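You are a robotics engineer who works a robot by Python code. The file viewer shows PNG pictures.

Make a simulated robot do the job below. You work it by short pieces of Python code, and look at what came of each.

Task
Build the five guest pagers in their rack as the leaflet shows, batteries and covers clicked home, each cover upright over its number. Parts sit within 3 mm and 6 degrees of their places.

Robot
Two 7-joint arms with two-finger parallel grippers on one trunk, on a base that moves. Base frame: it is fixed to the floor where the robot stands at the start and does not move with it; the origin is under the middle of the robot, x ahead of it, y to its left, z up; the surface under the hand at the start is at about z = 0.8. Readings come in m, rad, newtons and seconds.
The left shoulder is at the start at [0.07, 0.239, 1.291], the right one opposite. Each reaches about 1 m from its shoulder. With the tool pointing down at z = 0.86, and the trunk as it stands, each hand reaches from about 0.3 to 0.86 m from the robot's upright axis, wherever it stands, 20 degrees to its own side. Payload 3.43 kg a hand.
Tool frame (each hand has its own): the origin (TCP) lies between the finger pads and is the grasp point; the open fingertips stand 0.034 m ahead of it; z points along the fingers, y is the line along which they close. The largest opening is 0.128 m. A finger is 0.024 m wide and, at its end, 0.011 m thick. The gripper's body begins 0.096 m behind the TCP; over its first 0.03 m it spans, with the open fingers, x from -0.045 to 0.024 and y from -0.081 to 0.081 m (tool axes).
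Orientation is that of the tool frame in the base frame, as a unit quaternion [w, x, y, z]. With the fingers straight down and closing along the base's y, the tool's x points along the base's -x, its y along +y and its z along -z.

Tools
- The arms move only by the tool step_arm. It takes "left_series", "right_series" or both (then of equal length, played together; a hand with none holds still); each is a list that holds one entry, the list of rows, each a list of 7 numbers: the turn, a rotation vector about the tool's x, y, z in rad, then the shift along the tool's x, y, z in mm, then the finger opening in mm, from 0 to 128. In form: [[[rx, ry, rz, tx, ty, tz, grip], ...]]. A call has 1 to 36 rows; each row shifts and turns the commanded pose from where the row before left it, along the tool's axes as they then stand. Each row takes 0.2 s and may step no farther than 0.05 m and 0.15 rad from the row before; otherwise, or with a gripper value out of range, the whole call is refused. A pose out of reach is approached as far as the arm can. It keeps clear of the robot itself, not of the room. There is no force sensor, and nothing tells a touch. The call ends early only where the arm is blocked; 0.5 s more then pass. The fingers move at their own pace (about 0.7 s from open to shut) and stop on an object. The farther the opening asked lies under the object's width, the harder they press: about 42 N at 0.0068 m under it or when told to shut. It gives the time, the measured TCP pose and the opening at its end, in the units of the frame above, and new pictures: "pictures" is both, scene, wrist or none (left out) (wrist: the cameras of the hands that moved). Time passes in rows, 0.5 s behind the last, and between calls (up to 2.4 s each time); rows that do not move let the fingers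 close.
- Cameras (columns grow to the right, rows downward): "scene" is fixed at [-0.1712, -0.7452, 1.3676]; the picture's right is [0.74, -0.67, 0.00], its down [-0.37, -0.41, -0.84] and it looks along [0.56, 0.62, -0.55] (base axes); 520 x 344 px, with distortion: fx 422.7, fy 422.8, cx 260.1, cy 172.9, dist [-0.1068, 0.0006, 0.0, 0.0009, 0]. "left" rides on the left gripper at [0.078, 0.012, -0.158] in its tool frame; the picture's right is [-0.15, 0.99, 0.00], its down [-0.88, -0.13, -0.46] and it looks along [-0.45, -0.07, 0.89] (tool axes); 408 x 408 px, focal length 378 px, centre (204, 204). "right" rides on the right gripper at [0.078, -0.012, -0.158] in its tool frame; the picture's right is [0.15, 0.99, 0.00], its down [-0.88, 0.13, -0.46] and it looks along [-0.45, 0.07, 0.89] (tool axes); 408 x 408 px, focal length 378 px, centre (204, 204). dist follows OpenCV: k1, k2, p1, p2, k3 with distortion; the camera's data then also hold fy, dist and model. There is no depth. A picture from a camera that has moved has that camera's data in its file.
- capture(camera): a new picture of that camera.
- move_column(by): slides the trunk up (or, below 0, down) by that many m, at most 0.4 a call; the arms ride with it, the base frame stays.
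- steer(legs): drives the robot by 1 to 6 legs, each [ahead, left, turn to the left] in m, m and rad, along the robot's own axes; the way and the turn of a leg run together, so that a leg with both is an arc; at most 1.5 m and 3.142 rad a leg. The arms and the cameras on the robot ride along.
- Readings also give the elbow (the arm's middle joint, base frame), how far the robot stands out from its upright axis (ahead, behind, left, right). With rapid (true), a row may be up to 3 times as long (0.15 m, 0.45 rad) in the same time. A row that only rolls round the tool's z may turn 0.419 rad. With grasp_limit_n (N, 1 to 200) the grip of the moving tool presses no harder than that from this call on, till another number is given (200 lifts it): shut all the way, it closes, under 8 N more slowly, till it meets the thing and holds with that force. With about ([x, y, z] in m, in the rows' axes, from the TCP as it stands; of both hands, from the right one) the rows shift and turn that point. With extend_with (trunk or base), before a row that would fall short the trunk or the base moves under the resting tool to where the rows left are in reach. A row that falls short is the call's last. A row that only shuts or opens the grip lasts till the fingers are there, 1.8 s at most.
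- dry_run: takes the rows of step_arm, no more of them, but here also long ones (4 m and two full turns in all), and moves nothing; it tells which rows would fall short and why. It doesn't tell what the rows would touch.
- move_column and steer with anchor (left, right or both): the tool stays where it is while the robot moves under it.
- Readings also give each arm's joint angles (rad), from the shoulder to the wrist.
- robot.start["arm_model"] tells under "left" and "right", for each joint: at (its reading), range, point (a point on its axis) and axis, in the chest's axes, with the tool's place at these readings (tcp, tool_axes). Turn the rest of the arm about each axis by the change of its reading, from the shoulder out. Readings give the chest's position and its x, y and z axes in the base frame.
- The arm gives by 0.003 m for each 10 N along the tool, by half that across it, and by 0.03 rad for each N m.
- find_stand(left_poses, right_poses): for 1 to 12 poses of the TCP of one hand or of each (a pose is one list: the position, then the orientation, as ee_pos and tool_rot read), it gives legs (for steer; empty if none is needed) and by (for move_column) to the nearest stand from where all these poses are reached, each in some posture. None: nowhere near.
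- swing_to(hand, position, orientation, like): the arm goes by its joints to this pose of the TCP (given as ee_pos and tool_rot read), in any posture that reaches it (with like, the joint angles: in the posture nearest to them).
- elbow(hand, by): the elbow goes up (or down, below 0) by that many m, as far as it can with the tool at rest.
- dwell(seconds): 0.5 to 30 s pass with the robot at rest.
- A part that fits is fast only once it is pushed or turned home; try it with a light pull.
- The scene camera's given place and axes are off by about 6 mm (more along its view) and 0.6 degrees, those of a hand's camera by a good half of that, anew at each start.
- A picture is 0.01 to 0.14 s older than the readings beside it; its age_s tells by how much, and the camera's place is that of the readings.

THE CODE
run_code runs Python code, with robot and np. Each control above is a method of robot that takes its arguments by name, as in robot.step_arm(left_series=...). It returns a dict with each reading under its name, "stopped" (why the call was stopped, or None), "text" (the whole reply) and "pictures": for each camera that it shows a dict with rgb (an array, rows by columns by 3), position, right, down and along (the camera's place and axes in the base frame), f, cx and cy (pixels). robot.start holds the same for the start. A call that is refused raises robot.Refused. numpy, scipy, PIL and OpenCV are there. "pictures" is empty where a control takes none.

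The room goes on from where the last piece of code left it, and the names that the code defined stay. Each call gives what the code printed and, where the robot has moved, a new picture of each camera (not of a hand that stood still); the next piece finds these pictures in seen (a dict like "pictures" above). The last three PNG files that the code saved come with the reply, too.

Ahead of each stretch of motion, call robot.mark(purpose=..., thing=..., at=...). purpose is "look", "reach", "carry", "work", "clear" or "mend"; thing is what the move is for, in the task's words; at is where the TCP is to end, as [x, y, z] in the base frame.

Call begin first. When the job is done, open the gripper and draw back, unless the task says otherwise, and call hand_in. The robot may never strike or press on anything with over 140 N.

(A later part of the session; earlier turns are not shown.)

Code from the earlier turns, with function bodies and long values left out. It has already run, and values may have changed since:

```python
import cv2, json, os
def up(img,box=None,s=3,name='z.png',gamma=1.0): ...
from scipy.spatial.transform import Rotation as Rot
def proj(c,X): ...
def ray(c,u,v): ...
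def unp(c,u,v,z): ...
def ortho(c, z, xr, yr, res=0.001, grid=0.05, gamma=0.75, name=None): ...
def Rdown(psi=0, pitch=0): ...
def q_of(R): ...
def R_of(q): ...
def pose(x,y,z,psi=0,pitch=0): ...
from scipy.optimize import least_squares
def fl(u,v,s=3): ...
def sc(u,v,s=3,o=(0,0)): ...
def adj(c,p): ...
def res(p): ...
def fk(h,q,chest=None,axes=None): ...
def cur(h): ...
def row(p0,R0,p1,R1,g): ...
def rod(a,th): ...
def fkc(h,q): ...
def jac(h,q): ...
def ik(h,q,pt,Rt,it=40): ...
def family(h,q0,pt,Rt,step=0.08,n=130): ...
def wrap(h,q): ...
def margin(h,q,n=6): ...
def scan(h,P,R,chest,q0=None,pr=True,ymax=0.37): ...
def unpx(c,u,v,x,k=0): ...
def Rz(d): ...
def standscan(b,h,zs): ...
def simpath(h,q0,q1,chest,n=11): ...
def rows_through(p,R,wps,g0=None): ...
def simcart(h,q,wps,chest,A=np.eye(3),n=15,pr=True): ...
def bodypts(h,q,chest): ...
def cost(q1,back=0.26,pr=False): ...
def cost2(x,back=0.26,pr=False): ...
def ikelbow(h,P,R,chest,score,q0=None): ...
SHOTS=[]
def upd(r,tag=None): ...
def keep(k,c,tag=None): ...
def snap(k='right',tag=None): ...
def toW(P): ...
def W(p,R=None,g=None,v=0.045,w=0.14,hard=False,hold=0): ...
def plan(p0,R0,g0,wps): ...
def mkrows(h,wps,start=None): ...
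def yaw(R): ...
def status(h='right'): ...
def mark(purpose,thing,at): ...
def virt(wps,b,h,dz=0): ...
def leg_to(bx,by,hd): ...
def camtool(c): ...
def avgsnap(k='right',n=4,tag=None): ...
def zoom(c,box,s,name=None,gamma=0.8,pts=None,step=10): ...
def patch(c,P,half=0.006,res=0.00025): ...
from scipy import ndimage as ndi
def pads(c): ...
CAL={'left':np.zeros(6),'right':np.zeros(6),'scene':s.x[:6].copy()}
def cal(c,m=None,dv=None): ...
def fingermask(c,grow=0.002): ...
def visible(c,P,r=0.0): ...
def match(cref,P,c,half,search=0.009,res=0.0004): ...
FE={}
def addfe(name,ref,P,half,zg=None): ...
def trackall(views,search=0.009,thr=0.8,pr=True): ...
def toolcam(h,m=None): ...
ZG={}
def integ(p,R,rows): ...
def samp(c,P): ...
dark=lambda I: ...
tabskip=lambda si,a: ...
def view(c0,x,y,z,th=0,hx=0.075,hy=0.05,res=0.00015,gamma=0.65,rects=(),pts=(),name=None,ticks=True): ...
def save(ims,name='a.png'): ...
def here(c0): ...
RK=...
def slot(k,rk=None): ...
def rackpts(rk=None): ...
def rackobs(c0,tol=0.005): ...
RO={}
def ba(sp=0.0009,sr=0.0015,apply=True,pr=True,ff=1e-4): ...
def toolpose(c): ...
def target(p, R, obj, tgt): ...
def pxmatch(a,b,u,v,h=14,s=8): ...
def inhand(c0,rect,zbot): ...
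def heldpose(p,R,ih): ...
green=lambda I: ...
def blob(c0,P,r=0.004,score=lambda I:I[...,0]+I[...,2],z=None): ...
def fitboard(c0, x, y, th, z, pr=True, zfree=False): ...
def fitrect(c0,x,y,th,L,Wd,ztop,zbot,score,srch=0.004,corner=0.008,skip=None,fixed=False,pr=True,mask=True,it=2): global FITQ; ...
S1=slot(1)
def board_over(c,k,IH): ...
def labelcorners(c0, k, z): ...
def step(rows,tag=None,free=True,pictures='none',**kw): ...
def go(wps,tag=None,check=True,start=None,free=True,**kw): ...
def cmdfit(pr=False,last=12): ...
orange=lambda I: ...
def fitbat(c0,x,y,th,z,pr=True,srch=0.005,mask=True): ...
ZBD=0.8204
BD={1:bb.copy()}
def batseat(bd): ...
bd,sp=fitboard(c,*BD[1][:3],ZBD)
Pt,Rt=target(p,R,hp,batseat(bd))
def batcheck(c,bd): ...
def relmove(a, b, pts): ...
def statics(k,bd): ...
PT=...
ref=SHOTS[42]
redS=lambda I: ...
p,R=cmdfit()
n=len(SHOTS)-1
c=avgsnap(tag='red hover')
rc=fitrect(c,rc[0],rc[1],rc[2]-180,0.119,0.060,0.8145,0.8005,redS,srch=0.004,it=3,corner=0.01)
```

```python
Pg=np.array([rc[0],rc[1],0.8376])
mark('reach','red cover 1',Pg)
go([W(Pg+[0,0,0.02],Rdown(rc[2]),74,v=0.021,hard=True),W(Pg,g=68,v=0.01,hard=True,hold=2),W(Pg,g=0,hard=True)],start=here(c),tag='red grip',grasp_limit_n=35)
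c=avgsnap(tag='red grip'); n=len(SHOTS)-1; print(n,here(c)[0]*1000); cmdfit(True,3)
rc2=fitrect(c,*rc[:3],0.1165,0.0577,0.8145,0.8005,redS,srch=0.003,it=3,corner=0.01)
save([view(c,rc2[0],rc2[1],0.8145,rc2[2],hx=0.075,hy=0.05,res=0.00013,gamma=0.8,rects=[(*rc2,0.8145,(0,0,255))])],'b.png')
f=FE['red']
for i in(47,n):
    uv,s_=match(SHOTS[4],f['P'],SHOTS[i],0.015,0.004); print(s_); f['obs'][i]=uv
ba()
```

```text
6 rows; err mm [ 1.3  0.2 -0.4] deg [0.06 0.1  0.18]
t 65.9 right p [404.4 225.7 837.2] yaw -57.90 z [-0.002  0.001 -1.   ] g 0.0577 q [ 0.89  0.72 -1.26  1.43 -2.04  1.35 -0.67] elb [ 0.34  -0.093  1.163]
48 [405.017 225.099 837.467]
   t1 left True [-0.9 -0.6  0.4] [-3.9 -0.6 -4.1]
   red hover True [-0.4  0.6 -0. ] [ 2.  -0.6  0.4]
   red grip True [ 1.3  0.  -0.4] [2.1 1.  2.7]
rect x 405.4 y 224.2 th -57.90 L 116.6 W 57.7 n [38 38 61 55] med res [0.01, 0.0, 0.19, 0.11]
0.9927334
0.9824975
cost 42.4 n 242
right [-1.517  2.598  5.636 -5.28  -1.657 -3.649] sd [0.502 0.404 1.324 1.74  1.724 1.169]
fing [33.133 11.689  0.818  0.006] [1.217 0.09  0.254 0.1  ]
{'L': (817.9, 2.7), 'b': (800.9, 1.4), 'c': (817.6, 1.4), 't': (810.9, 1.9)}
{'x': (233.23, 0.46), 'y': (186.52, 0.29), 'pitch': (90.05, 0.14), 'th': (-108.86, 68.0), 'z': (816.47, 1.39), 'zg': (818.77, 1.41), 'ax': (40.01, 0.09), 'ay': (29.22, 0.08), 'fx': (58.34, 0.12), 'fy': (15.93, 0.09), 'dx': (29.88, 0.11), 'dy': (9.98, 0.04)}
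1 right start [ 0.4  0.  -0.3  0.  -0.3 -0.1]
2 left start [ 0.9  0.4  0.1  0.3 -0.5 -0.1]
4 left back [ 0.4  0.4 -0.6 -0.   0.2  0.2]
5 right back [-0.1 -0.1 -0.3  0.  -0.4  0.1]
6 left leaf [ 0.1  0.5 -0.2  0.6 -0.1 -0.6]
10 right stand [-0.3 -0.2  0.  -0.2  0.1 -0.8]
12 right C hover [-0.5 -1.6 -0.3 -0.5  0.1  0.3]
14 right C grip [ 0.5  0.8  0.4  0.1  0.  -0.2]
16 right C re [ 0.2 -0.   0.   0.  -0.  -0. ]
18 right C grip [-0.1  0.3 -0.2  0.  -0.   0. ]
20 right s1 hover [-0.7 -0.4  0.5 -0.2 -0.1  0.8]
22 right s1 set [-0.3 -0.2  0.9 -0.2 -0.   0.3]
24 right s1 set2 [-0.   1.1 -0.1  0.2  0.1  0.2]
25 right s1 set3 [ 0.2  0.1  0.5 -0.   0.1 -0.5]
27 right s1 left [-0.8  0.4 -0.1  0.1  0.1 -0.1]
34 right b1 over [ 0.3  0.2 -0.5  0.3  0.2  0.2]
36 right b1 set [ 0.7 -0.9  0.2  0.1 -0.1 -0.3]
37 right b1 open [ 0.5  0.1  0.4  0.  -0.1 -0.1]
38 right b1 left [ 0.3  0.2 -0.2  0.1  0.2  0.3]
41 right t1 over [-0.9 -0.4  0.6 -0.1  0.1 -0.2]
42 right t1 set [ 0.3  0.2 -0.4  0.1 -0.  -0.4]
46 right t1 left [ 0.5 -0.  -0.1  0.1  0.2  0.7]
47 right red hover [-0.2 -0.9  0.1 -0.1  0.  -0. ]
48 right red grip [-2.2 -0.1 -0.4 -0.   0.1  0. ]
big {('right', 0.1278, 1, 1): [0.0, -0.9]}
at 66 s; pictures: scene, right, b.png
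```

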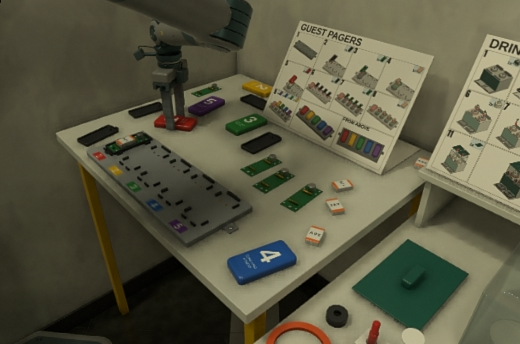

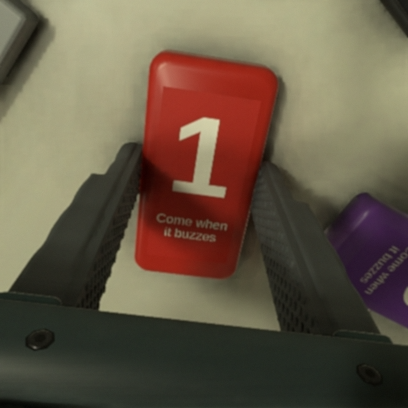

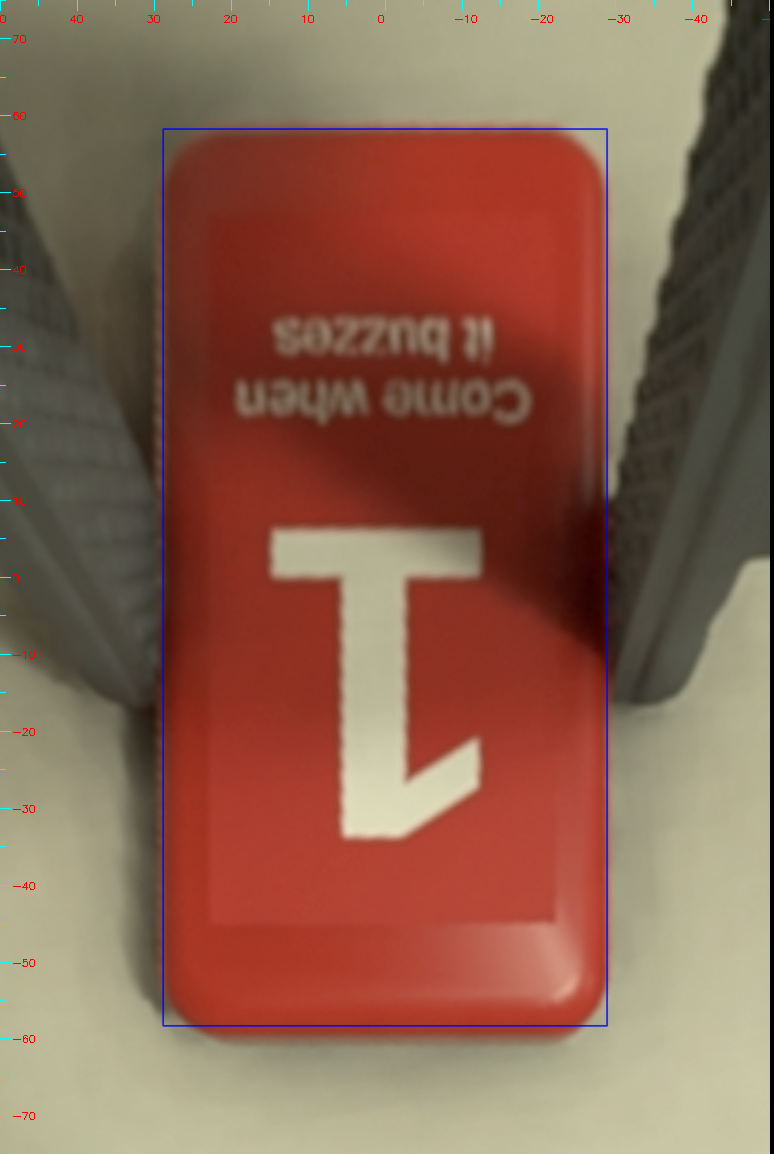

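```python
FE['red']['obs'].pop(48); SHOTS[48].pop('dv'); ba(pr=False); FE['red']['alive']=False
print(CAL['right']*1000,RK,ZG)
ZT=ZG['b']-0.0016; ZB=ZG['b']; ZBD=ZB+0.0192; ZBT=ZT+0.0120; HB=0.012; ZR=RK['z']
c=SHOTS[48]
def fitcover(c,x,y,th,zbot,score,srch=0.003,pr=True,skip=None): return fitrect(c,x,y,th,0.1165,0.0577,zbot+0.015,zbot+0.001,score,srch=srch,it=3,corner=0.01,pr=pr,skip=skip)
rc2=fitcover(c,*rc2[:3],ZT,redS); IH=inhand(c,rc2,ZT); print(IH['o']*1000,IH['dth'])
def findpin(c,x,y,r=0.0022):
    t=cal(c); P=np.array([x,y,ZR+0.008]); I,X,Y=patch(t,P,0.004,0.0001); g=ndi.gaussian_filter(I.mean(-1),4); rr=np.hypot(X-x,Y-y)
    k=np.zeros((81,81)); q=np.hypot(*np.mgrid[-40:41,-40:41])*0.1; k[q<0.9]=1/(q<0.9).sum(); m=(q>1.5)&(q<2.3); k[m]=-1/m.sum()
    I2,X2,Y2=patch(t,P,0.008,0.0001); d=cv2.matchTemplate(np.minimum(I2.mean(-1),np.percentile(g[rr<0.003],99)).astype(np.float32),k.astype(np.float32),cv2.TM_CCORR)
    d[rr>r]=-99; i,j=np.unravel_index(d.argmax(),d.shape); return np.array([X[i,j],Y[i,j],P[2]])
for i in(27,34,36,38,41,42,46):
    print(i,((findpin(SHOTS[i],slot(1)[0]-0.0427,slot(1)[1])-slot(1))[:2]*1000).round(2),end=' ')
    s_=fitrect(SHOTS[i],slot(1)[0]-0.0006,slot(1)[1],RK['th'],0.111,0.051,ZR+0.008,ZR+0.002,dark,srch=0.002,skip=lambda si,a:si<2 or abs(a)>0.028,pr=False); print('y %.2f th %.2f W %.1f'%((s_[1]-slot(1)[1])*1e3,s_[2],s_[4]*1e3))
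```

```text
[-1.472  2.599  5.392 -5.265 -1.462 -3.65 ] {'x': 0.23308544486637353, 'y': 0.18651246343265485, 'pitch': 0.0900482144531404, 'th': -0.10697765556459339, 'z': 0.8167018987420742, 'zg': 0.8190023435571704, 'ax': 0.040000894155021074, 'ay': 0.029220826766787354, 'fx': 0.058339161319659646, 'fy': 0.015924872785291005, 'bx': 0.058339161319659646, 'dx': 0.02987634978210415, 'dy': 0.009983592594794402} {'b': np.float64(0.8010511730532719), 'c': np.float64(0.8178094510544356), 't': np.float64(0.8110352543932434), 'L': np.float64(0.8181019388028973)}
rect x 405.4 y 224.1 th -57.89 L 116.5 W 57.7 n [38 38 61 55] med res [0.01, 0.0, 0.2, 0.11]
[-1.098 -0.161 38.015] 0.0872434803391684
27 [-42.8  -0.2] y -0.24 th 0.01 W 51.3
34 [-42.8  -0.3] y -0.43 th -0.07 W 51.0
36 [-42.8  -0.6] y -0.62 th -0.03 W 51.1
38 [-42.4  -0.7] y -0.57 th 0.09 W 51.2
41 [-42.3  -0.7] y -0.57 th 0.24 W 51.2
42 [-42.2  -0.5] y -0.57 th -0.33 W 51.3
46 [-41.9  -0.2] y 0.15 th 0.56 W 51.3
at 66 s; pictures: none, as the robot has not moved
```

```python
SH={1:(slot(1)[0]+0.0001,slot(1)[1]+0.0001,0.4)}
p,R=cmdfit()
hp=heldpose(p,R,IH); Pt,Rt=target(p,R,hp,(SH[1][0],SH[1][1],0.840,SH[1][2]-180)); Rt=Rdown(yaw(Rt)); print(Pt*1000,yaw(Rt))
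mark('carry','red cover 1',Pt-[0,0,0.018])
go([W(p+[0,0,0.035],v=0.02),W(Pt+[0.03,0.008,0.022],Rdown(-170),w=0.145),W(Pt+[0,0,0.012],Rt,v=0.02),W(Pt,v=0.012,hard=True)],start=(p,R),tag='red over')
c=avgsnap(tag='red over'); n=len(SHOTS)-1; RO[n]=rackobs(c); print(n,list(RO[n])); cmdfit(True,4)
print([pxmatch(SHOTS[48],c,*a) for a in[(205,130,14,5),(200,188,14,5),(190,230,14,5)]])
save([view(c,*slot(1),180,hx=0.1,hy=0.12,res=0.0002,gamma=0.8,pts=list(rackpts().values()))])
```

```text
[234.28  186.419 878.015] -179.6872434803392
19 rows; err mm [ 0.5 -0.8 -1. ] deg [-0.23 -0.34 -0.08]
t 70.1 right p [234.8 185.6 877. ] yaw -179.77 z [ 0.006 -0.004 -1.   ] g 0.0574 q [ 0.56  0.71 -0.97  2.02 -2.28  1.72  1.79] elb [ 0.288 -0.147  1.084]
49 [(2, 'd', 1), (2, 'sf', 1), (2, 'd', -1), (2, 'sn', -1)]
   t1 left True [-1.1 -0.1  0.9] [-3.2  1.  -4.2]
   red hover True [-0.5  1.   0.1] [2.7 1.  0.3]
   red grip True [ 1.1  0.5 -0.2] [2.8 2.6 2.7]
   red over True [ 0.5 -1.4 -0.8] [-2.6 -4.2 -2.5]
[array([-0.3 ,  0.5 ,  0.77]), array([-0.11,  0.28,  0.97]), array([ 0.02, -0.1 ,  0.93])]
at 70 s; pictures: scene, right, a.png
```

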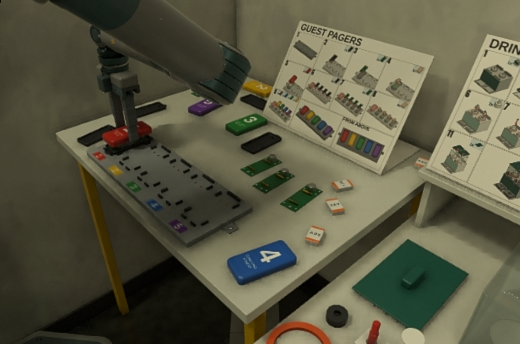

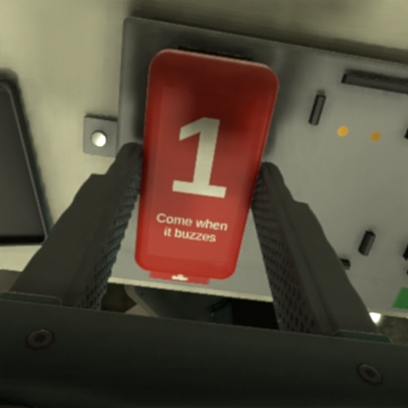

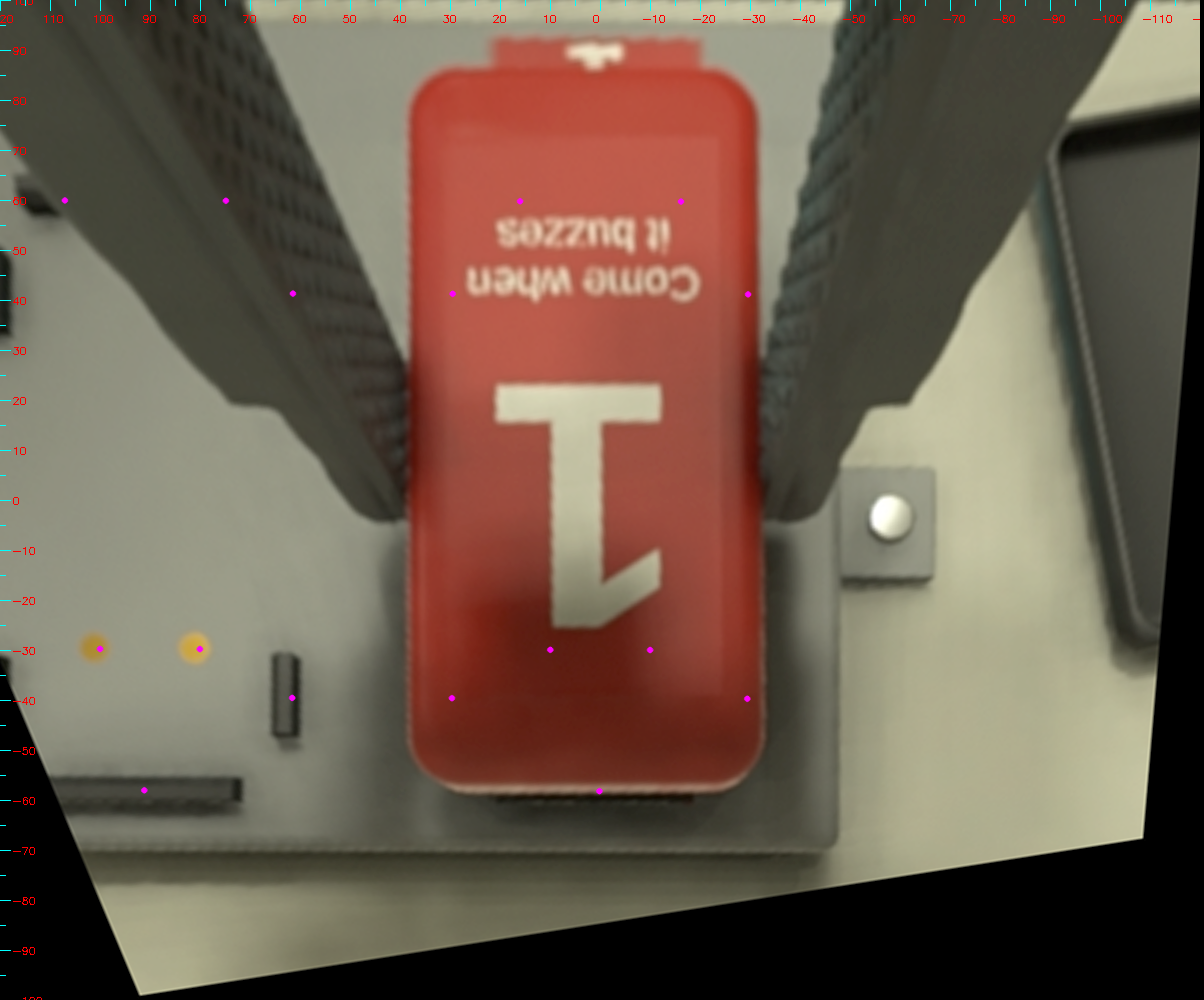

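```python
ba()
c=SHOTS[49]
ZT=ZG['b']-0.0016; ZB=ZG['b']; ZBD=ZB+0.0192; ZBT=ZT+0.0120; ZR=RK['z']
rc2=fitcover(SHOTS[48],*rc2[:3],ZT,redS); IH=inhand(SHOTS[48],rc2,ZT)
p,R=here(c); hp=heldpose(p,R,IH); print(np.array(hp[:3])*1000,hp[3],slot(1)*1000)
rc3=fitcover(c,hp[0],hp[1],hp[3],hp[2],redS,srch=0.002,skip=lambda si,a:si==0)
save([view(c,*slot(1),180,hx=0.1,hy=0.12,res=0.0002,gamma=0.8,pts=list(rackpts().values()))])
```

```text
cost 49.3 n 248
right [-1.484  2.717  5.47  -4.669 -1.603 -3.584] sd [0.445 0.383 1.281 1.662 1.669 1.146]
fing [33.074 11.696  0.846  0.005] [1.213 0.085 0.214 0.1  ]
{'L': (817.8, 2.7), 'b': (800.9, 1.4), 'c': (817.8, 1.4), 't': (811.0, 1.8)}
{'x': (233.23, 0.36), 'y': (186.44, 0.29), 'pitch': (90.05, 0.13), 'th': (-111.92, 67.07), 'z': (816.74, 1.33), 'zg': (818.76, 1.34), 'ax': (40.06, 0.08), 'ay': (29.17, 0.07), 'fx': (58.4, 0.12), 'fy': (15.86, 0.09), 'dx': (29.75, 0.1), 'dy': (9.98, 0.04)}
1 right start [ 0.4  0.1 -0.3  0.  -0.3 -0.1]
2 left start [ 0.9  0.4  0.1  0.3 -0.5 -0. ]
4 left back [ 0.3  0.3 -0.5 -0.   0.3  0.1]
5 right back [-0.1  0.  -0.3  0.1 -0.5  0.1]
6 left leaf [ 0.   0.5 -0.2  0.5 -0.2 -0.5]
10 right stand [-0.3 -0.1 -0.1 -0.1  0.3 -0.6]
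12 right C hover [-0.6 -1.6 -0.3 -0.5  0.1  0.4]
14 right C grip [ 0.4  0.7  0.4  0.1  0.  -0.2]
16 right C re [ 0.1 -0.   0.  -0.  -0.  -0. ]
18 right C grip [-0.2  0.3 -0.2  0.  -0.   0. ]
20 right s1 hover [-0.7 -0.5  0.5 -0.2 -0.1  0.6]
22 right s1 set [-0.4 -0.3  0.9 -0.3 -0.   0.1]
24 right s1 set2 [-0.   1.  -0.1  0.2  0.   0.1]
25 right s1 set3 [ 0.1 -0.   0.5 -0.   0.  -0.7]
27 right s1 left [-0.8  0.3 -0.1  0.1  0.1 -0.2]
34 right b1 over [ 0.2  0.2 -0.4  0.3  0.2  0.2]
36 right b1 set [ 0.6 -1.   0.3  0.1 -0.1 -0.4]
37 right b1 open [ 0.5  0.   0.5  0.  -0.1 -0.2]
38 right b1 left [ 0.2  0.1 -0.1  0.1  0.2  0.3]
41 right t1 over [-0.9 -0.4  0.6 -0.1  0.1 -0.1]
42 right t1 set [ 0.3  0.1 -0.5  0.1 -0.  -0.5]
46 right t1 left [ 0.4 -0.1 -0.1  0.1  0.2  0.6]
47 right red hover [-0.4 -1.   0.1 -0.1  0.1  0. ]
49 right red over [-0.2  0.7 -0.4  0.3 -0.1  0.9]
big {(49, (2, 'sf', 1)): [-0.4, 1.3], ('right', 0.1278, 1, 1): [0.0, -0.9]}
rect x 405.5 y 224.0 th -57.89 L 116.6 W 57.7 n [38 38 61 56] med res [0.01, 0.0, 0.2, 0.11]
[233.724 186.366 838.904] -179.6998983841794 [233.233 186.442 816.74 ]
rect x 233.6 y 186.3 th -179.80 L 116.5 W 57.6 n [ 0 38 59 55] med res [None, 0.01, 0.12, 0.19]
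at 70 s; pictures: a.png
```

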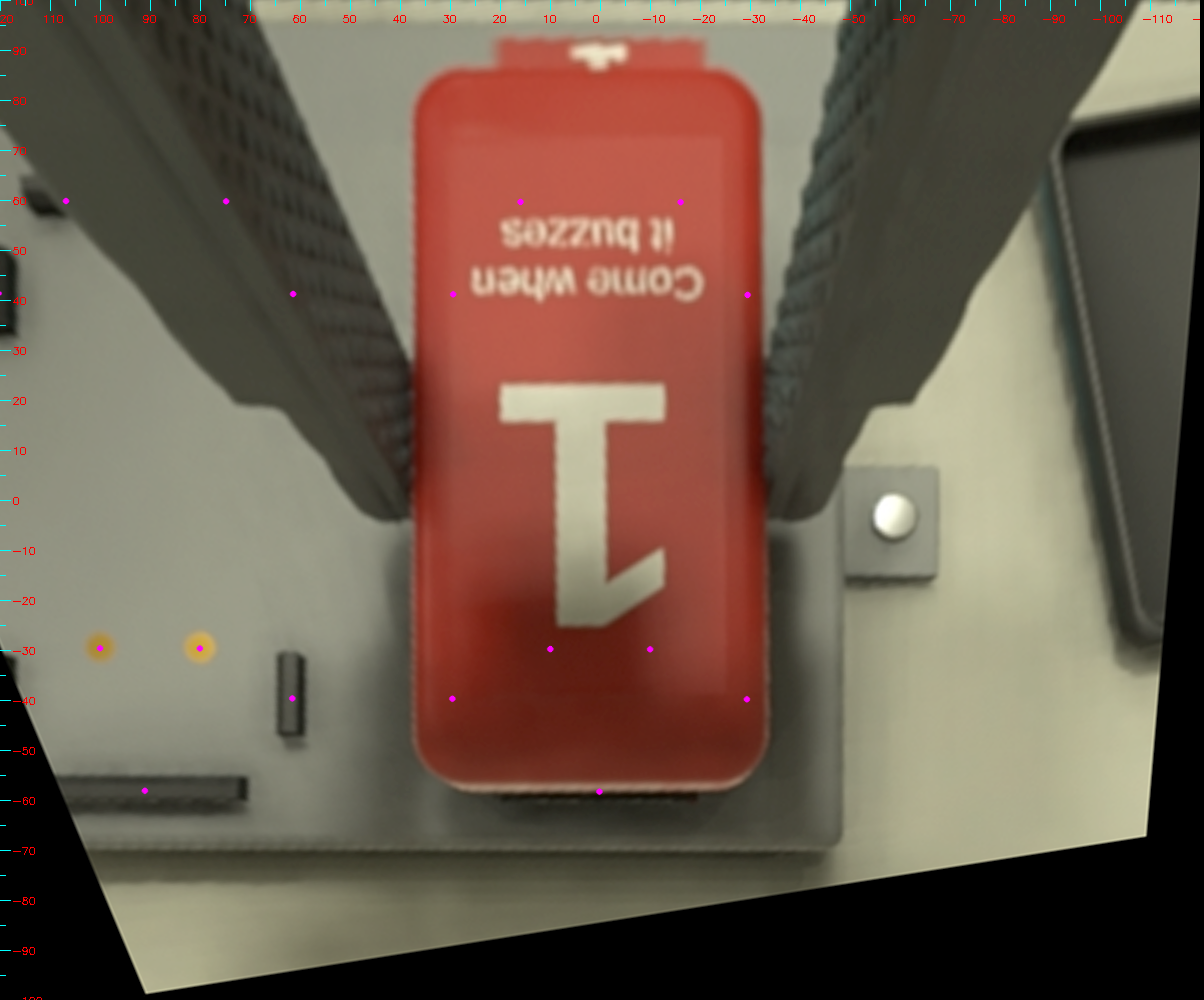

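```python
def regist(c,sp=0.0009,sr=0.002,pr=True):
    ob=rackobs(c); rp=rackpts(); n=next(i for i,s_ in enumerate(SHOTS) if s_ is c); RO[n]=ob
    if len(ob)<2: print('few rack features',list(ob)); return
    Pw=np.array([rp[k] for k in ob]); U=np.array(list(ob.values())); w=np.array([1/0.2 if k[1]=='d' else 1/0.45 for k in ob])[:,None]
    s=least_squares(lambda x:np.r_[np.ravel((proj(cal(c,dv=x),Pw)-U)*w),x[:3]/sp,x[3:]/sr],np.zeros(6),x_scale=0.001,loss='soft_l1',f_scale=2)
    c['dv']=s.x; c['fm']=None
    if pr: print('shot',n,'rack feats',len(ob),'dv',(s.x*1000).round(1),'rms',round(float(np.sqrt(np.mean(s.fun[:-6]**2))),2),'tool',(here(c)[0]*1000).round(1))
SH={1:(slot(1)[0]+0.0001,slot(1)[1]+0.0001,0.35)}
Pt,Rt=target(p,R,hp,(SH[1][0],SH[1][1],0.8225,SH[1][2]-180)); print((Pt-p)*1000)
mark('carry','red cover 1',Pt)
go([W(Pt+[0,0,0.007],Rt,v=0.005,hard=True,hold=1),W(Pt,v=0.0035,hard=True)],start=(p,R),tag='red set',free=False)
c=avgsnap(tag='red set'); regist(c); cmdfit(True,3)
hp=heldpose(*here(c),IH); print(np.array(hp[:3])*1000,hp[3])
print([pxmatch(SHOTS[49],c,*a) for a in[(205,130,14,5),(200,188,14,5),(190,230,14,5),(170,60,10,5),(262,72,10,5)]])
save([view(c,*slot(1),180,hx=0.1,hy=0.12,res=0.0002,gamma=0.8)])
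```

```text
[ -0.39    0.178 -16.404]
5 rows; err mm [0.7 0.9 3. ] deg [0.16 0.32 0.08]
t 71.7 right p [235.  187.5 863.7] yaw -179.66 z [ 0.    -0.002 -1.   ] g 0.0574 q [ 0.55  0.7  -0.98  1.99 -2.3   1.68  1.78] elb [ 0.28  -0.146  1.083]
shot 50 rack feats 3 dv [-0.3 -0.  -0.1  0.1 -0.2 -0.3] rms 0.19 tool [234.6 187.7 863.6]
   red grip True [0.3 0.8 0.2] [2.4 3.7 1.5]
   red over True [-0.3 -0.8 -0.2] [-3.  -3.1 -3.6]
   red set False [0.4 0.8 2.9] [-1.   2.9 -2.5]
[233.442 187.766 825.415] -179.62978336688016
[array([-0.01, -0.03,  1.  ]), array([0.01, 0.01, 1.  ]), array([-0.  , -0.01,  1.  ]), array([-0.02,  0.3 ,  0.99]), array([-0.72,  0.13,  0.96])]
at 72 s; pictures: scene, right, a.png
```

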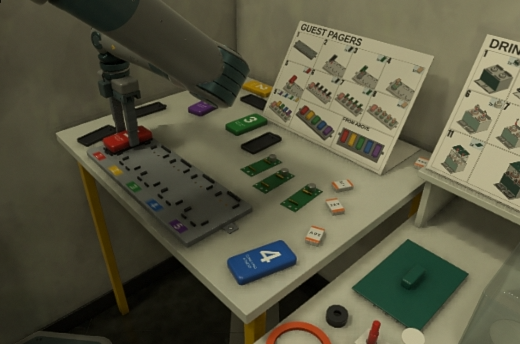

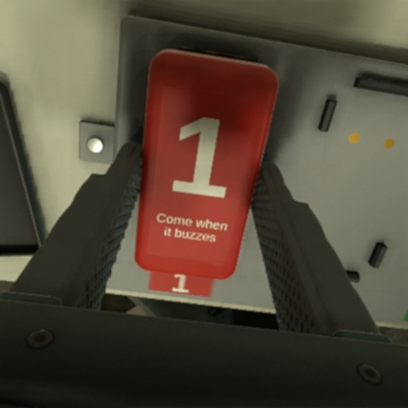

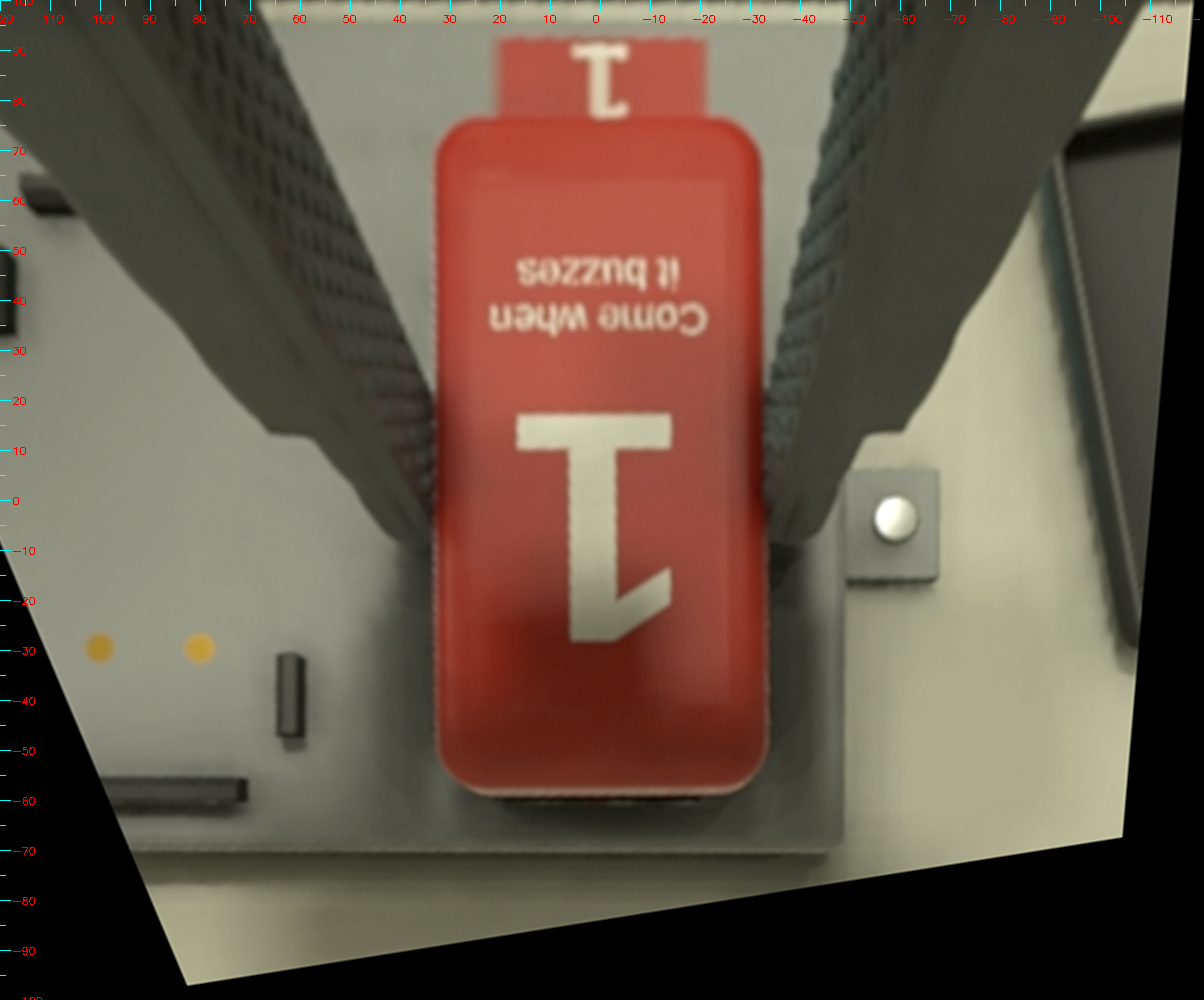

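```python
def wrow(R,d,g=0,dyaw=0): 
    return [float(a) for a in (*(R.T@[0,0,np.radians(dyaw)]),*(R.T@np.array(d,float)),g)]
R=cmdfit()[1]
mark('mend','red cover 1',Pt+[0,0,0.004])
step([wrow(R,[0,0,4.2]),wrow(R,[0,-1.2,0])],tag='red lift',free=False); status()
c=avgsnap(tag='red lift'); regist(c); cmdfit(True,3)
hp=heldpose(*here(c),IH); print(np.array(hp[:3])*1000,hp[3],np.array(SH[1][:2])*1000)
```

```text
t 72.5 right p [234.3 185.4 865.4] yaw -179.66 z [ 0.    -0.002 -1.   ] g 0.0574 q [ 0.55  0.7  -0.98  2.   -2.3   1.69  1.78] elb [ 0.287 -0.145  1.087]
shot 51 rack feats 4 dv [-0.1  0.3 -0.2  0.3 -0.2  0.7] rms 1.64 tool [234.  186.4 866.2]
   red over True [-0. -0. -0.] [-0. -0. -0.]
   red set False [0.6 1.7 3.1] [2.  6.  1.1]
   red lift False [-0.1  0.8  0.6] [2.  6.  1.1]
[232.804 186.501 828.033] -179.58495866859036 [233.333 186.542]
at 72 s; pictures: scene
```

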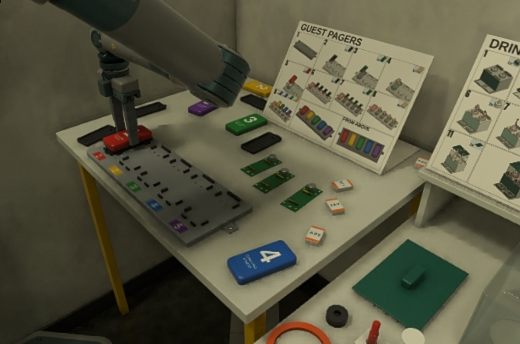

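```python
mark('carry','red cover 1',Pt)
step([wrow(R,[0.2,-0.2,-3]),wrow(R,[0,0,-3])],tag='red set',free=False); status()
c=avgsnap(tag='red set'); regist(c); cmdfit(True,4)
hp=heldpose(*here(c),IH); print(np.array(hp[:3])*1000,hp[3],np.array(SH[1][:2])*1000)
print([pxmatch(SHOTS[50],c,*a) for a in[(205,130,14,5),(200,188,14,5),(190,230,14,5),(354,138,8,8),(96,144,12,8),(181,283,8,8)]])
```

```text
t 73.1 right p [233.3 185.5 863.3] yaw -179.54 z [-0.006 -0.    -1.   ] g 0.0574 q [ 0.55  0.71 -0.97  1.99 -2.3   1.68  1.77] elb [ 0.277 -0.152  1.084]
shot 52 rack feats 4 dv [ 0.9  0.2 -0.8  0.7 -0.7  0.6] rms 1.44 tool [234.2 186.  863.2]
   red over True [ 0. -0. -0.] [-0.  -0.1 -0. ]
   red set False [0.6 1.7 3.1] [2.  5.9 1.1]
   red lift False [-0.1  0.8  0.6] [2.  5.9 1.1]
   red set False [-1.3  1.1  4.5] [ 3.9 12.   3.1]
[232.831 186.123 825.006] -179.52943710261948 [233.333 186.542]
[array([0.04, 0.  , 1.  ]), array([0.01, 0.  , 1.  ]), array([-0.  ,  0.01,  1.  ]), array([-1.89, -0.81,  0.91]), array([-2.83, -0.9 ,  1.  ]), array([-2.19, -0.72,  0.97])]
at 73 s; pictures: scene, right
```

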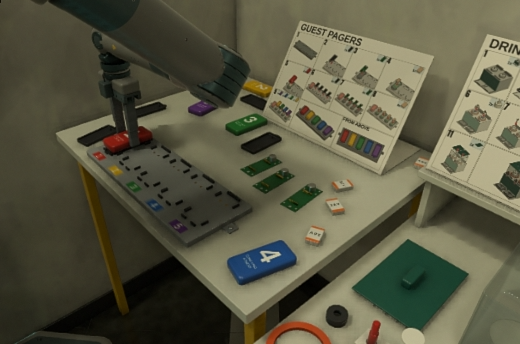

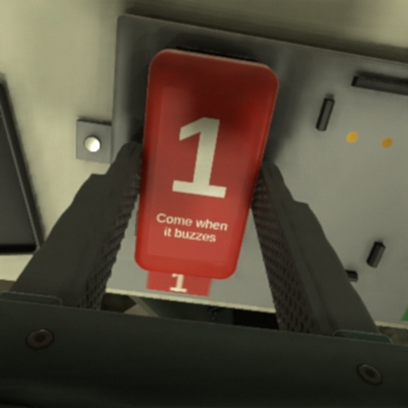

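```python
ref=SHOTS[52]; rp=rackpts()
PT=[rp[2,'d',1],rp[2,'d',-1],np.array([0.2362,0.2445,0.803]),slot(1)+[-0.0922,0.021,0],slot(1)+[-0.0922,-0.021,0],slot(1)+[-0.088,0,0],rp[2,'b',0]+[0,0.02,0],rp[2,'sn',-1],slot(1)+[0.069,0.047,0]]
print(relmove(ref,SHOTS[50],PT),relmove(ref,SHOTS[51],PT))
mark('work','red cover 1',Pt)
for dz_ in(4,4):
    step([wrow(R,[0,0,-dz_/2])]*2,tag='red press',free=False); status()
    c=avgsnap(tag='red press'); print(len(SHOTS)-1,'cmd z',cmdfit()[0][2]*1000,relmove(ref,c,PT),[pxmatch(ref,c,*a) for a in[(205,130,14,5),(200,188,14,5),(190,230,14,5)]])
fr=np.mean([robot.capture(camera='scene')['pictures']['scene']['rgb'].astype(float) for _ in range(10)],0).astype(np.uint8)
zoom(fr,(85,110,175,170),14,'a.png',gamma=0.6);
```

```text
(array([0.34, 1.67, 0.51]), array([-3. , -4.8,  0.1]), 8, 0.09) (array([-0.26,  0.47,  3.26]), array([-2.7, -5.5,  1.9]), 8, 0.13)
t 73.9 right p [235.1 185.9 860.9] yaw -179.66 z [-0.006 -0.002 -1.   ] g 0.0575 q [ 0.55  0.7  -0.98  1.98 -2.3   1.68  1.77] elb [ 0.279 -0.148  1.083]
53 cmd z 855.58445474679 (array([ 0.07, -0.41, -2.33]), array([-1.5,  4.8, -1.9]), 8, 0.08) [array([ 0.22, -0.79,  1.  ]), array([ 0.1, -0.1,  1. ]), array([-0.04,  0.74,  0.96])]
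t 74.6 right p [235.  186.  860.8] yaw -179.77 z [-0.002 -0.    -1.   ] g 0.0574 q [ 0.55  0.7  -0.98  1.98 -2.3   1.68  1.77] elb [ 0.279 -0.148  1.083]
54 cmd z 851.5895363215552 (array([ 0.01, -0.28, -2.14]), array([ 2.3, -1. , -0.5]), 8, 0.14) [array([ 0.22, -0.83,  1.  ]), array([ 0.11, -0.09,  1.  ]), array([-0.03,  0.8 ,  0.97])]
at 75 s; pictures: scene, a.png
```

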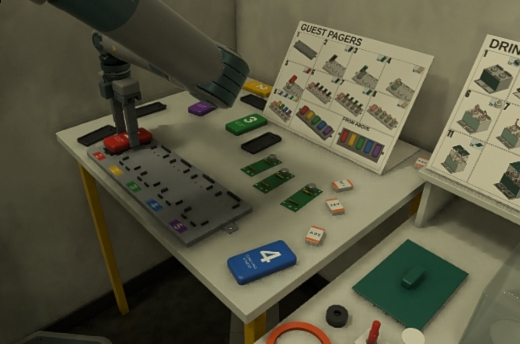

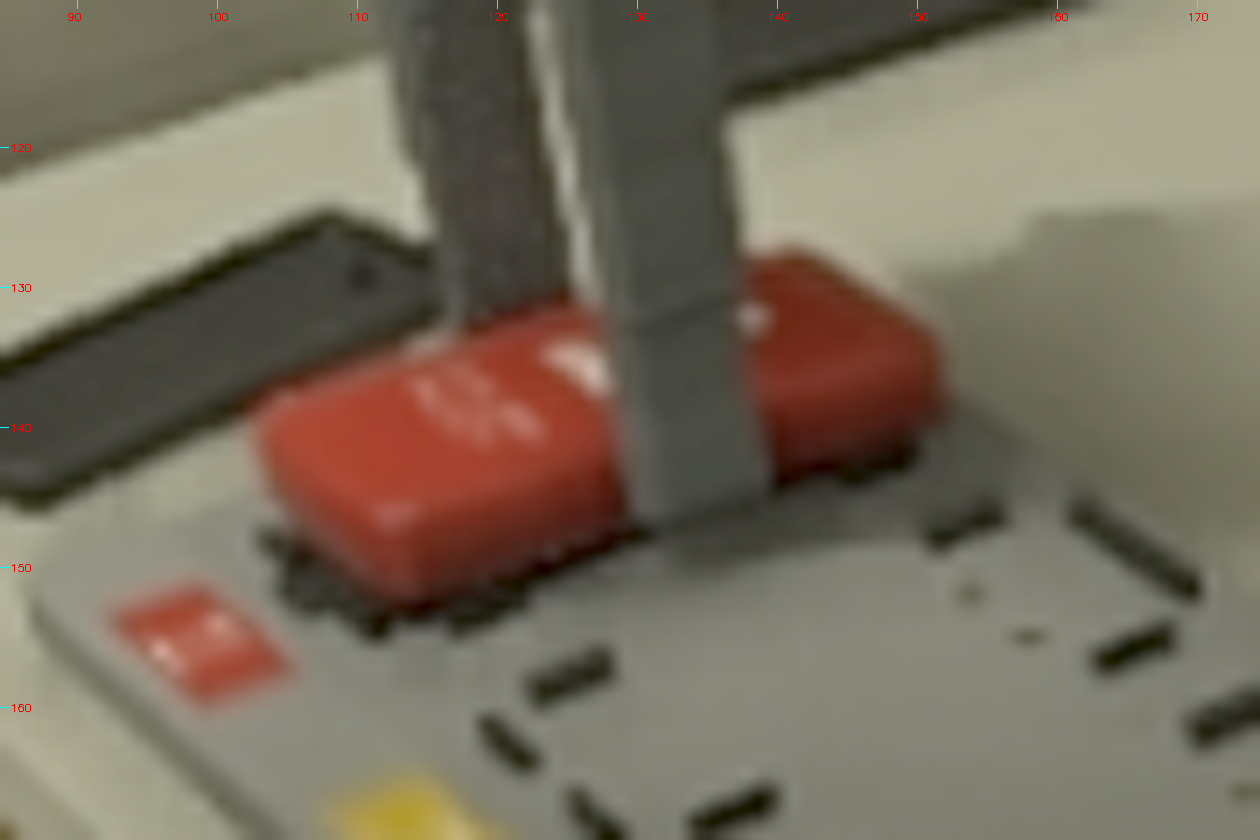

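```python
def relpose(a,b,Pw,ch=lambda I:I[...,1]):
    # rigid motion (world axes, about the points' mean) that the flat patch Pw made against the camera, from picture a to b
    ta=cal(a); tb=dict(ta); tb['rgb']=cv2.GaussianBlur(b['rgb'].astype(np.float32),(0,0),0.7); ta=dict(ta); ta['rgb']=cv2.GaussianBlur(a['rgb'].astype(np.float32),(0,0),0.7)
    def sm(t,P):
        uv=proj(t,P); return ndi.map_coordinates(ch(t['rgb']),[uv[...,1],uv[...,0]],order=3,mode='nearest',prefilter=False)
    hp_=lambda I:I-ndi.gaussian_filter(I,10)
    A=hp_(sm(ta,Pw)); C=Pw.reshape(-1,3).mean(0)
    def res(x):
        B=hp_(sm(tb,C+x[:3]/1000+(Pw-C)@Rot.from_rotvec(x[3:6]/1000).as_matrix().T)); return (B*x[6]-A).ravel()[::2]
    s=least_squares(res,np.r_[np.zeros(6),1],diff_step=None,x_scale=[.1,.1,.3,5,5,2,.05],loss='soft_l1',f_scale=3)
    return s.x[:3].round(2),np.degrees(s.x[3:6]/1000).round(2),round(float(np.std(s.fun)),2)
def plane(x,y,z,th,xr,yr,res=0.0005):
    a=np.arange(xr[0],xr[1],res); b=np.arange(yr[0],yr[1],res); return np.array([x,y,z])+a[:,None,None]*Rz(th)[:,0]+b[None,:,None]*Rz(th)[:,1]
hp=heldpose(*here(ref),IH); Pw=plane(hp[0],hp[1],hp[2]+0.0184,0,(-0.039,0.039),(-0.021,0.021))
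for i in(49,50,51,53,54): print(i,relpose(ref,SHOTS[i],Pw))
save([zoom(SHOTS[i],(120,30,290,300),4,gamma=0.6,step=20) for i in(52,54)])
```

```text
49 (array([ 0.,  0., -0.]), array([ 0.3 , -0.04, -0.03]), 1.16)
50 (array([ 0.,  0., -0.]), array([ 0.02, -0.02, -0.  ]), 1.02)
51 (array([ 0.,  0., -0.]), array([-0.04,  0.01, -0.  ]), 1.0)
53 (array([-0.  , -0.  ,  0.02]), array([0.01, 0.  , 0.  ]), 4.71)
54 (array([ 0.02, -0.01,  0.  ]), array([-0.84,  1.37,  0.  ]), 2.64)
at 75 s; pictures: a.png
```

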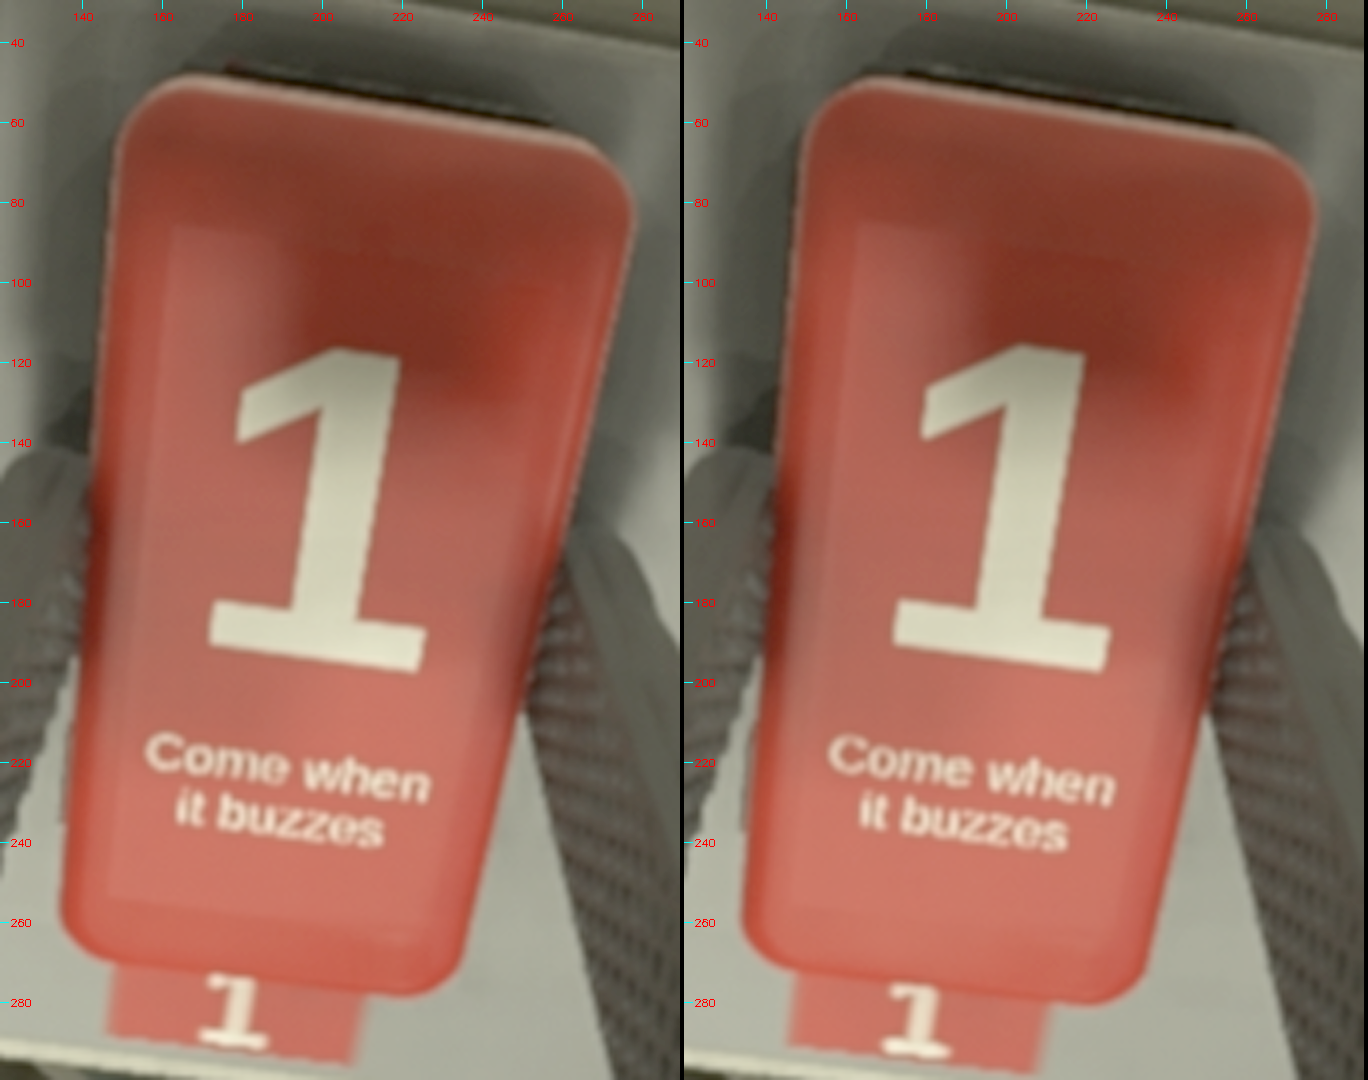

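```python
def gn(res,x0,steps,it=8,fs=3):
    x=np.array(x0,float)
    for _ in range(it):
        r=res(x); J=np.stack([(res(x+np.eye(len(x))[k]*steps[k])-res(x-np.eye(len(x))[k]*steps[k]))/(2*steps[k]) for k in range(len(x))],1)
        w=1/(1+(r/fs)**2)**0.25; x-=np.linalg.lstsq(J*w[:,None],r*w,rcond=None)[0]
    return x,res(x)
def relpose(a,b,Pw,ch=lambda I:I[...,1]):
    ta=cal(a); IA=ch(cv2.GaussianBlur(a['rgb'].astype(np.float64),(0,0),0.7)); IB=ch(cv2.GaussianBlur(b['rgb'].astype(np.float64),(0,0),0.7))
    def sm(I,P):
        uv=proj(ta,P); return ndi.map_coordinates(I,[uv[...,1],uv[...,0]],order=3,mode='nearest',prefilter=False)
    hp_=lambda I:I-ndi.gaussian_filter(I,8)
    A=hp_(sm(IA,Pw)); C=Pw.reshape(-1,3).mean(0)
    def res(x): return (hp_(sm(IB,C+x[:3]/1000+(Pw-C)@Rot.from_rotvec(x[3:6]/1000).as_matrix().T))*x[6]-A).ravel()[::2]
    x,r=gn(res,np.r_[np.zeros(6),1],[.05,.05,.1,2,2,1,.01])
    return x[:3].round(2),np.degrees(x[3:6]/1000).round(2),round(float(np.std(r)),2)
for i in(48,49,50,51,53,54): print(i,relpose(ref,SHOTS[i],Pw))
for i in(48,49,50,51,52,53,54): print(i,np.degrees(here(SHOTS[i])[1][:2,2]))
```

```text
48 (array([0.27, 0.03, 0.44]), array([-0.15, -0.06, -0.03]), 9.12)
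49 (array([-0.02,  0.  , -0.05]), array([-0.02, -0.01,  0.01]), 0.98)
50 (array([-0.01,  0.  , -0.03]), array([-0.03, -0.02,  0.01]), 0.9)
51 (array([-0.01,  0.  , -0.02]), array([-0.02, -0.03,  0.01]), 0.89)
53 (array([ 0.24, -0.  ,  0.32]), array([ 0.09,  1.73, -0.1 ]), 2.11)
54 (array([ 0.26, -0.01,  0.37]), array([ 0.11,  1.85, -0.1 ]), 1.94)
48 [-0.066  0.032]
49 [ 0.321 -0.272]
50 [-0.007 -0.112]
51 [ 0.014 -0.108]
52 [-0.368  0.018]
53 [-0.344 -0.155]
54 [-0.158 -0.048]
at 75 s; pictures: none, as the robot has not moved
```

```python
mark('work','red cover 1',Pt+[-0.002,0,-0.002])
step([wrow(R,[0,0,6.5]),wrow(R,[-1.7,0,0]),wrow(R,[-1.7,0,0]),wrow(R,[0,0,-3.5]),wrow(R,[0,0,-3.5])],tag='red press',free=False); status()
c=avgsnap(tag='red press'); print(len(SHOTS)-1,'cmd z',cmdfit()[0][2]*1000,'hand',relmove(ref,c,PT),'cover in hand',relpose(ref,c,Pw))
```

```text
t 75.9 right p [231.7 187.9 859.8] yaw -179.54 z [ 0.016 -0.002 -1.   ] g 0.0576 q [ 0.54  0.7  -0.98  1.99 -2.33  1.68  1.78] elb [ 0.279 -0.148  1.082]
55 cmd z 851.0880752692199 hand (array([-1.82,  0.33, -4.04]), array([ -2.2, -20.4,  -0.8]), 7, 0.18) cover in hand (array([0.21, 0.  , 0.6 ]), array([ 0.05,  0.95, -0.12]), 3.0)
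at 76 s; pictures: scene
```

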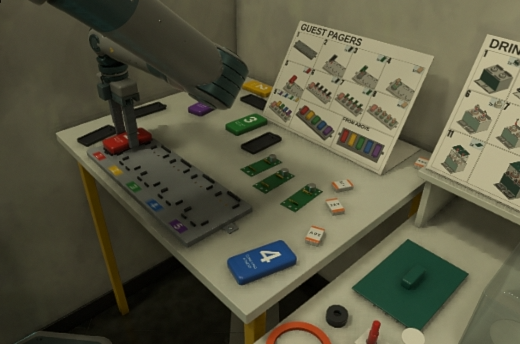

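```python
def sceneavg(n=12): return np.mean([robot.capture(camera='scene')['pictures']['scene']['rgb'].astype(float) for _ in range(n)],0)
mark('work','red cover 1',Pt+[-0.001,0,-0.002])
step([wrow(R,[0.8,0,-2]),wrow(R,[0.8,0,-2])],tag='red press',free=False); status()
c=avgsnap(tag='red press'); print(len(SHOTS)-1,'cmd z',cmdfit()[0][2]*1000,'hand',relmove(ref,c,PT),'cover in hand',relpose(ref,c,Pw))
SA=sceneavg()
mark('work','red cover 1 (light pull)',Pt+[-0.001,0,0.003])
step([wrow(R,[0.4,0,-(-8.5)]),wrow(R,[0.4,0,8])],tag='red pull',free=False); status()
c=avgsnap(tag='red pull'); print(len(SHOTS)-1,'cmd z',cmdfit()[0][2]*1000,'hand',relmove(ref,c,PT),'cover in hand',relpose(ref,c,Pw))
SB=sceneavg()
save([zoom(S_.astype(np.uint8),(95,125,145,165),16,gamma=0.5) for S_ in(SA,SB)])
```

```text
t 76.5 right p [231.8 187.9 859.7] yaw -179.66 z [ 0.012  0.    -1.   ] g 0.0576 q [ 0.54  0.7  -0.98  1.98 -2.32  1.68  1.78] elb [ 0.279 -0.148  1.082]
56 cmd z 847.0909612230262 hand (array([-1.79,  0.39, -4.13]), array([ -1.9, -15.6,  -1.3]), 7, 0.14) cover in hand (array([0.21, 0.01, 0.72]), array([-0.01,  0.58, -0.12]), 2.97)
t 78.1 right p [233.6 184.7 864.3] yaw -179.54 z [ 0.    -0.002 -1.   ] g 0.0576 q [ 0.55  0.7  -0.98  2.   -2.3   1.69  1.78] elb [ 0.28  -0.147  1.084]
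57 cmd z 863.5926203326098 hand (array([-1.15, -1.27,  1.07]), array([-1.3, -3.5, -0.5]), 7, 0.07) cover in hand (array([0.16, 0.01, 0.64]), array([-0.05,  0.55, -0.13]), 2.54)
at 78 s; pictures: scene, right, a.png
```

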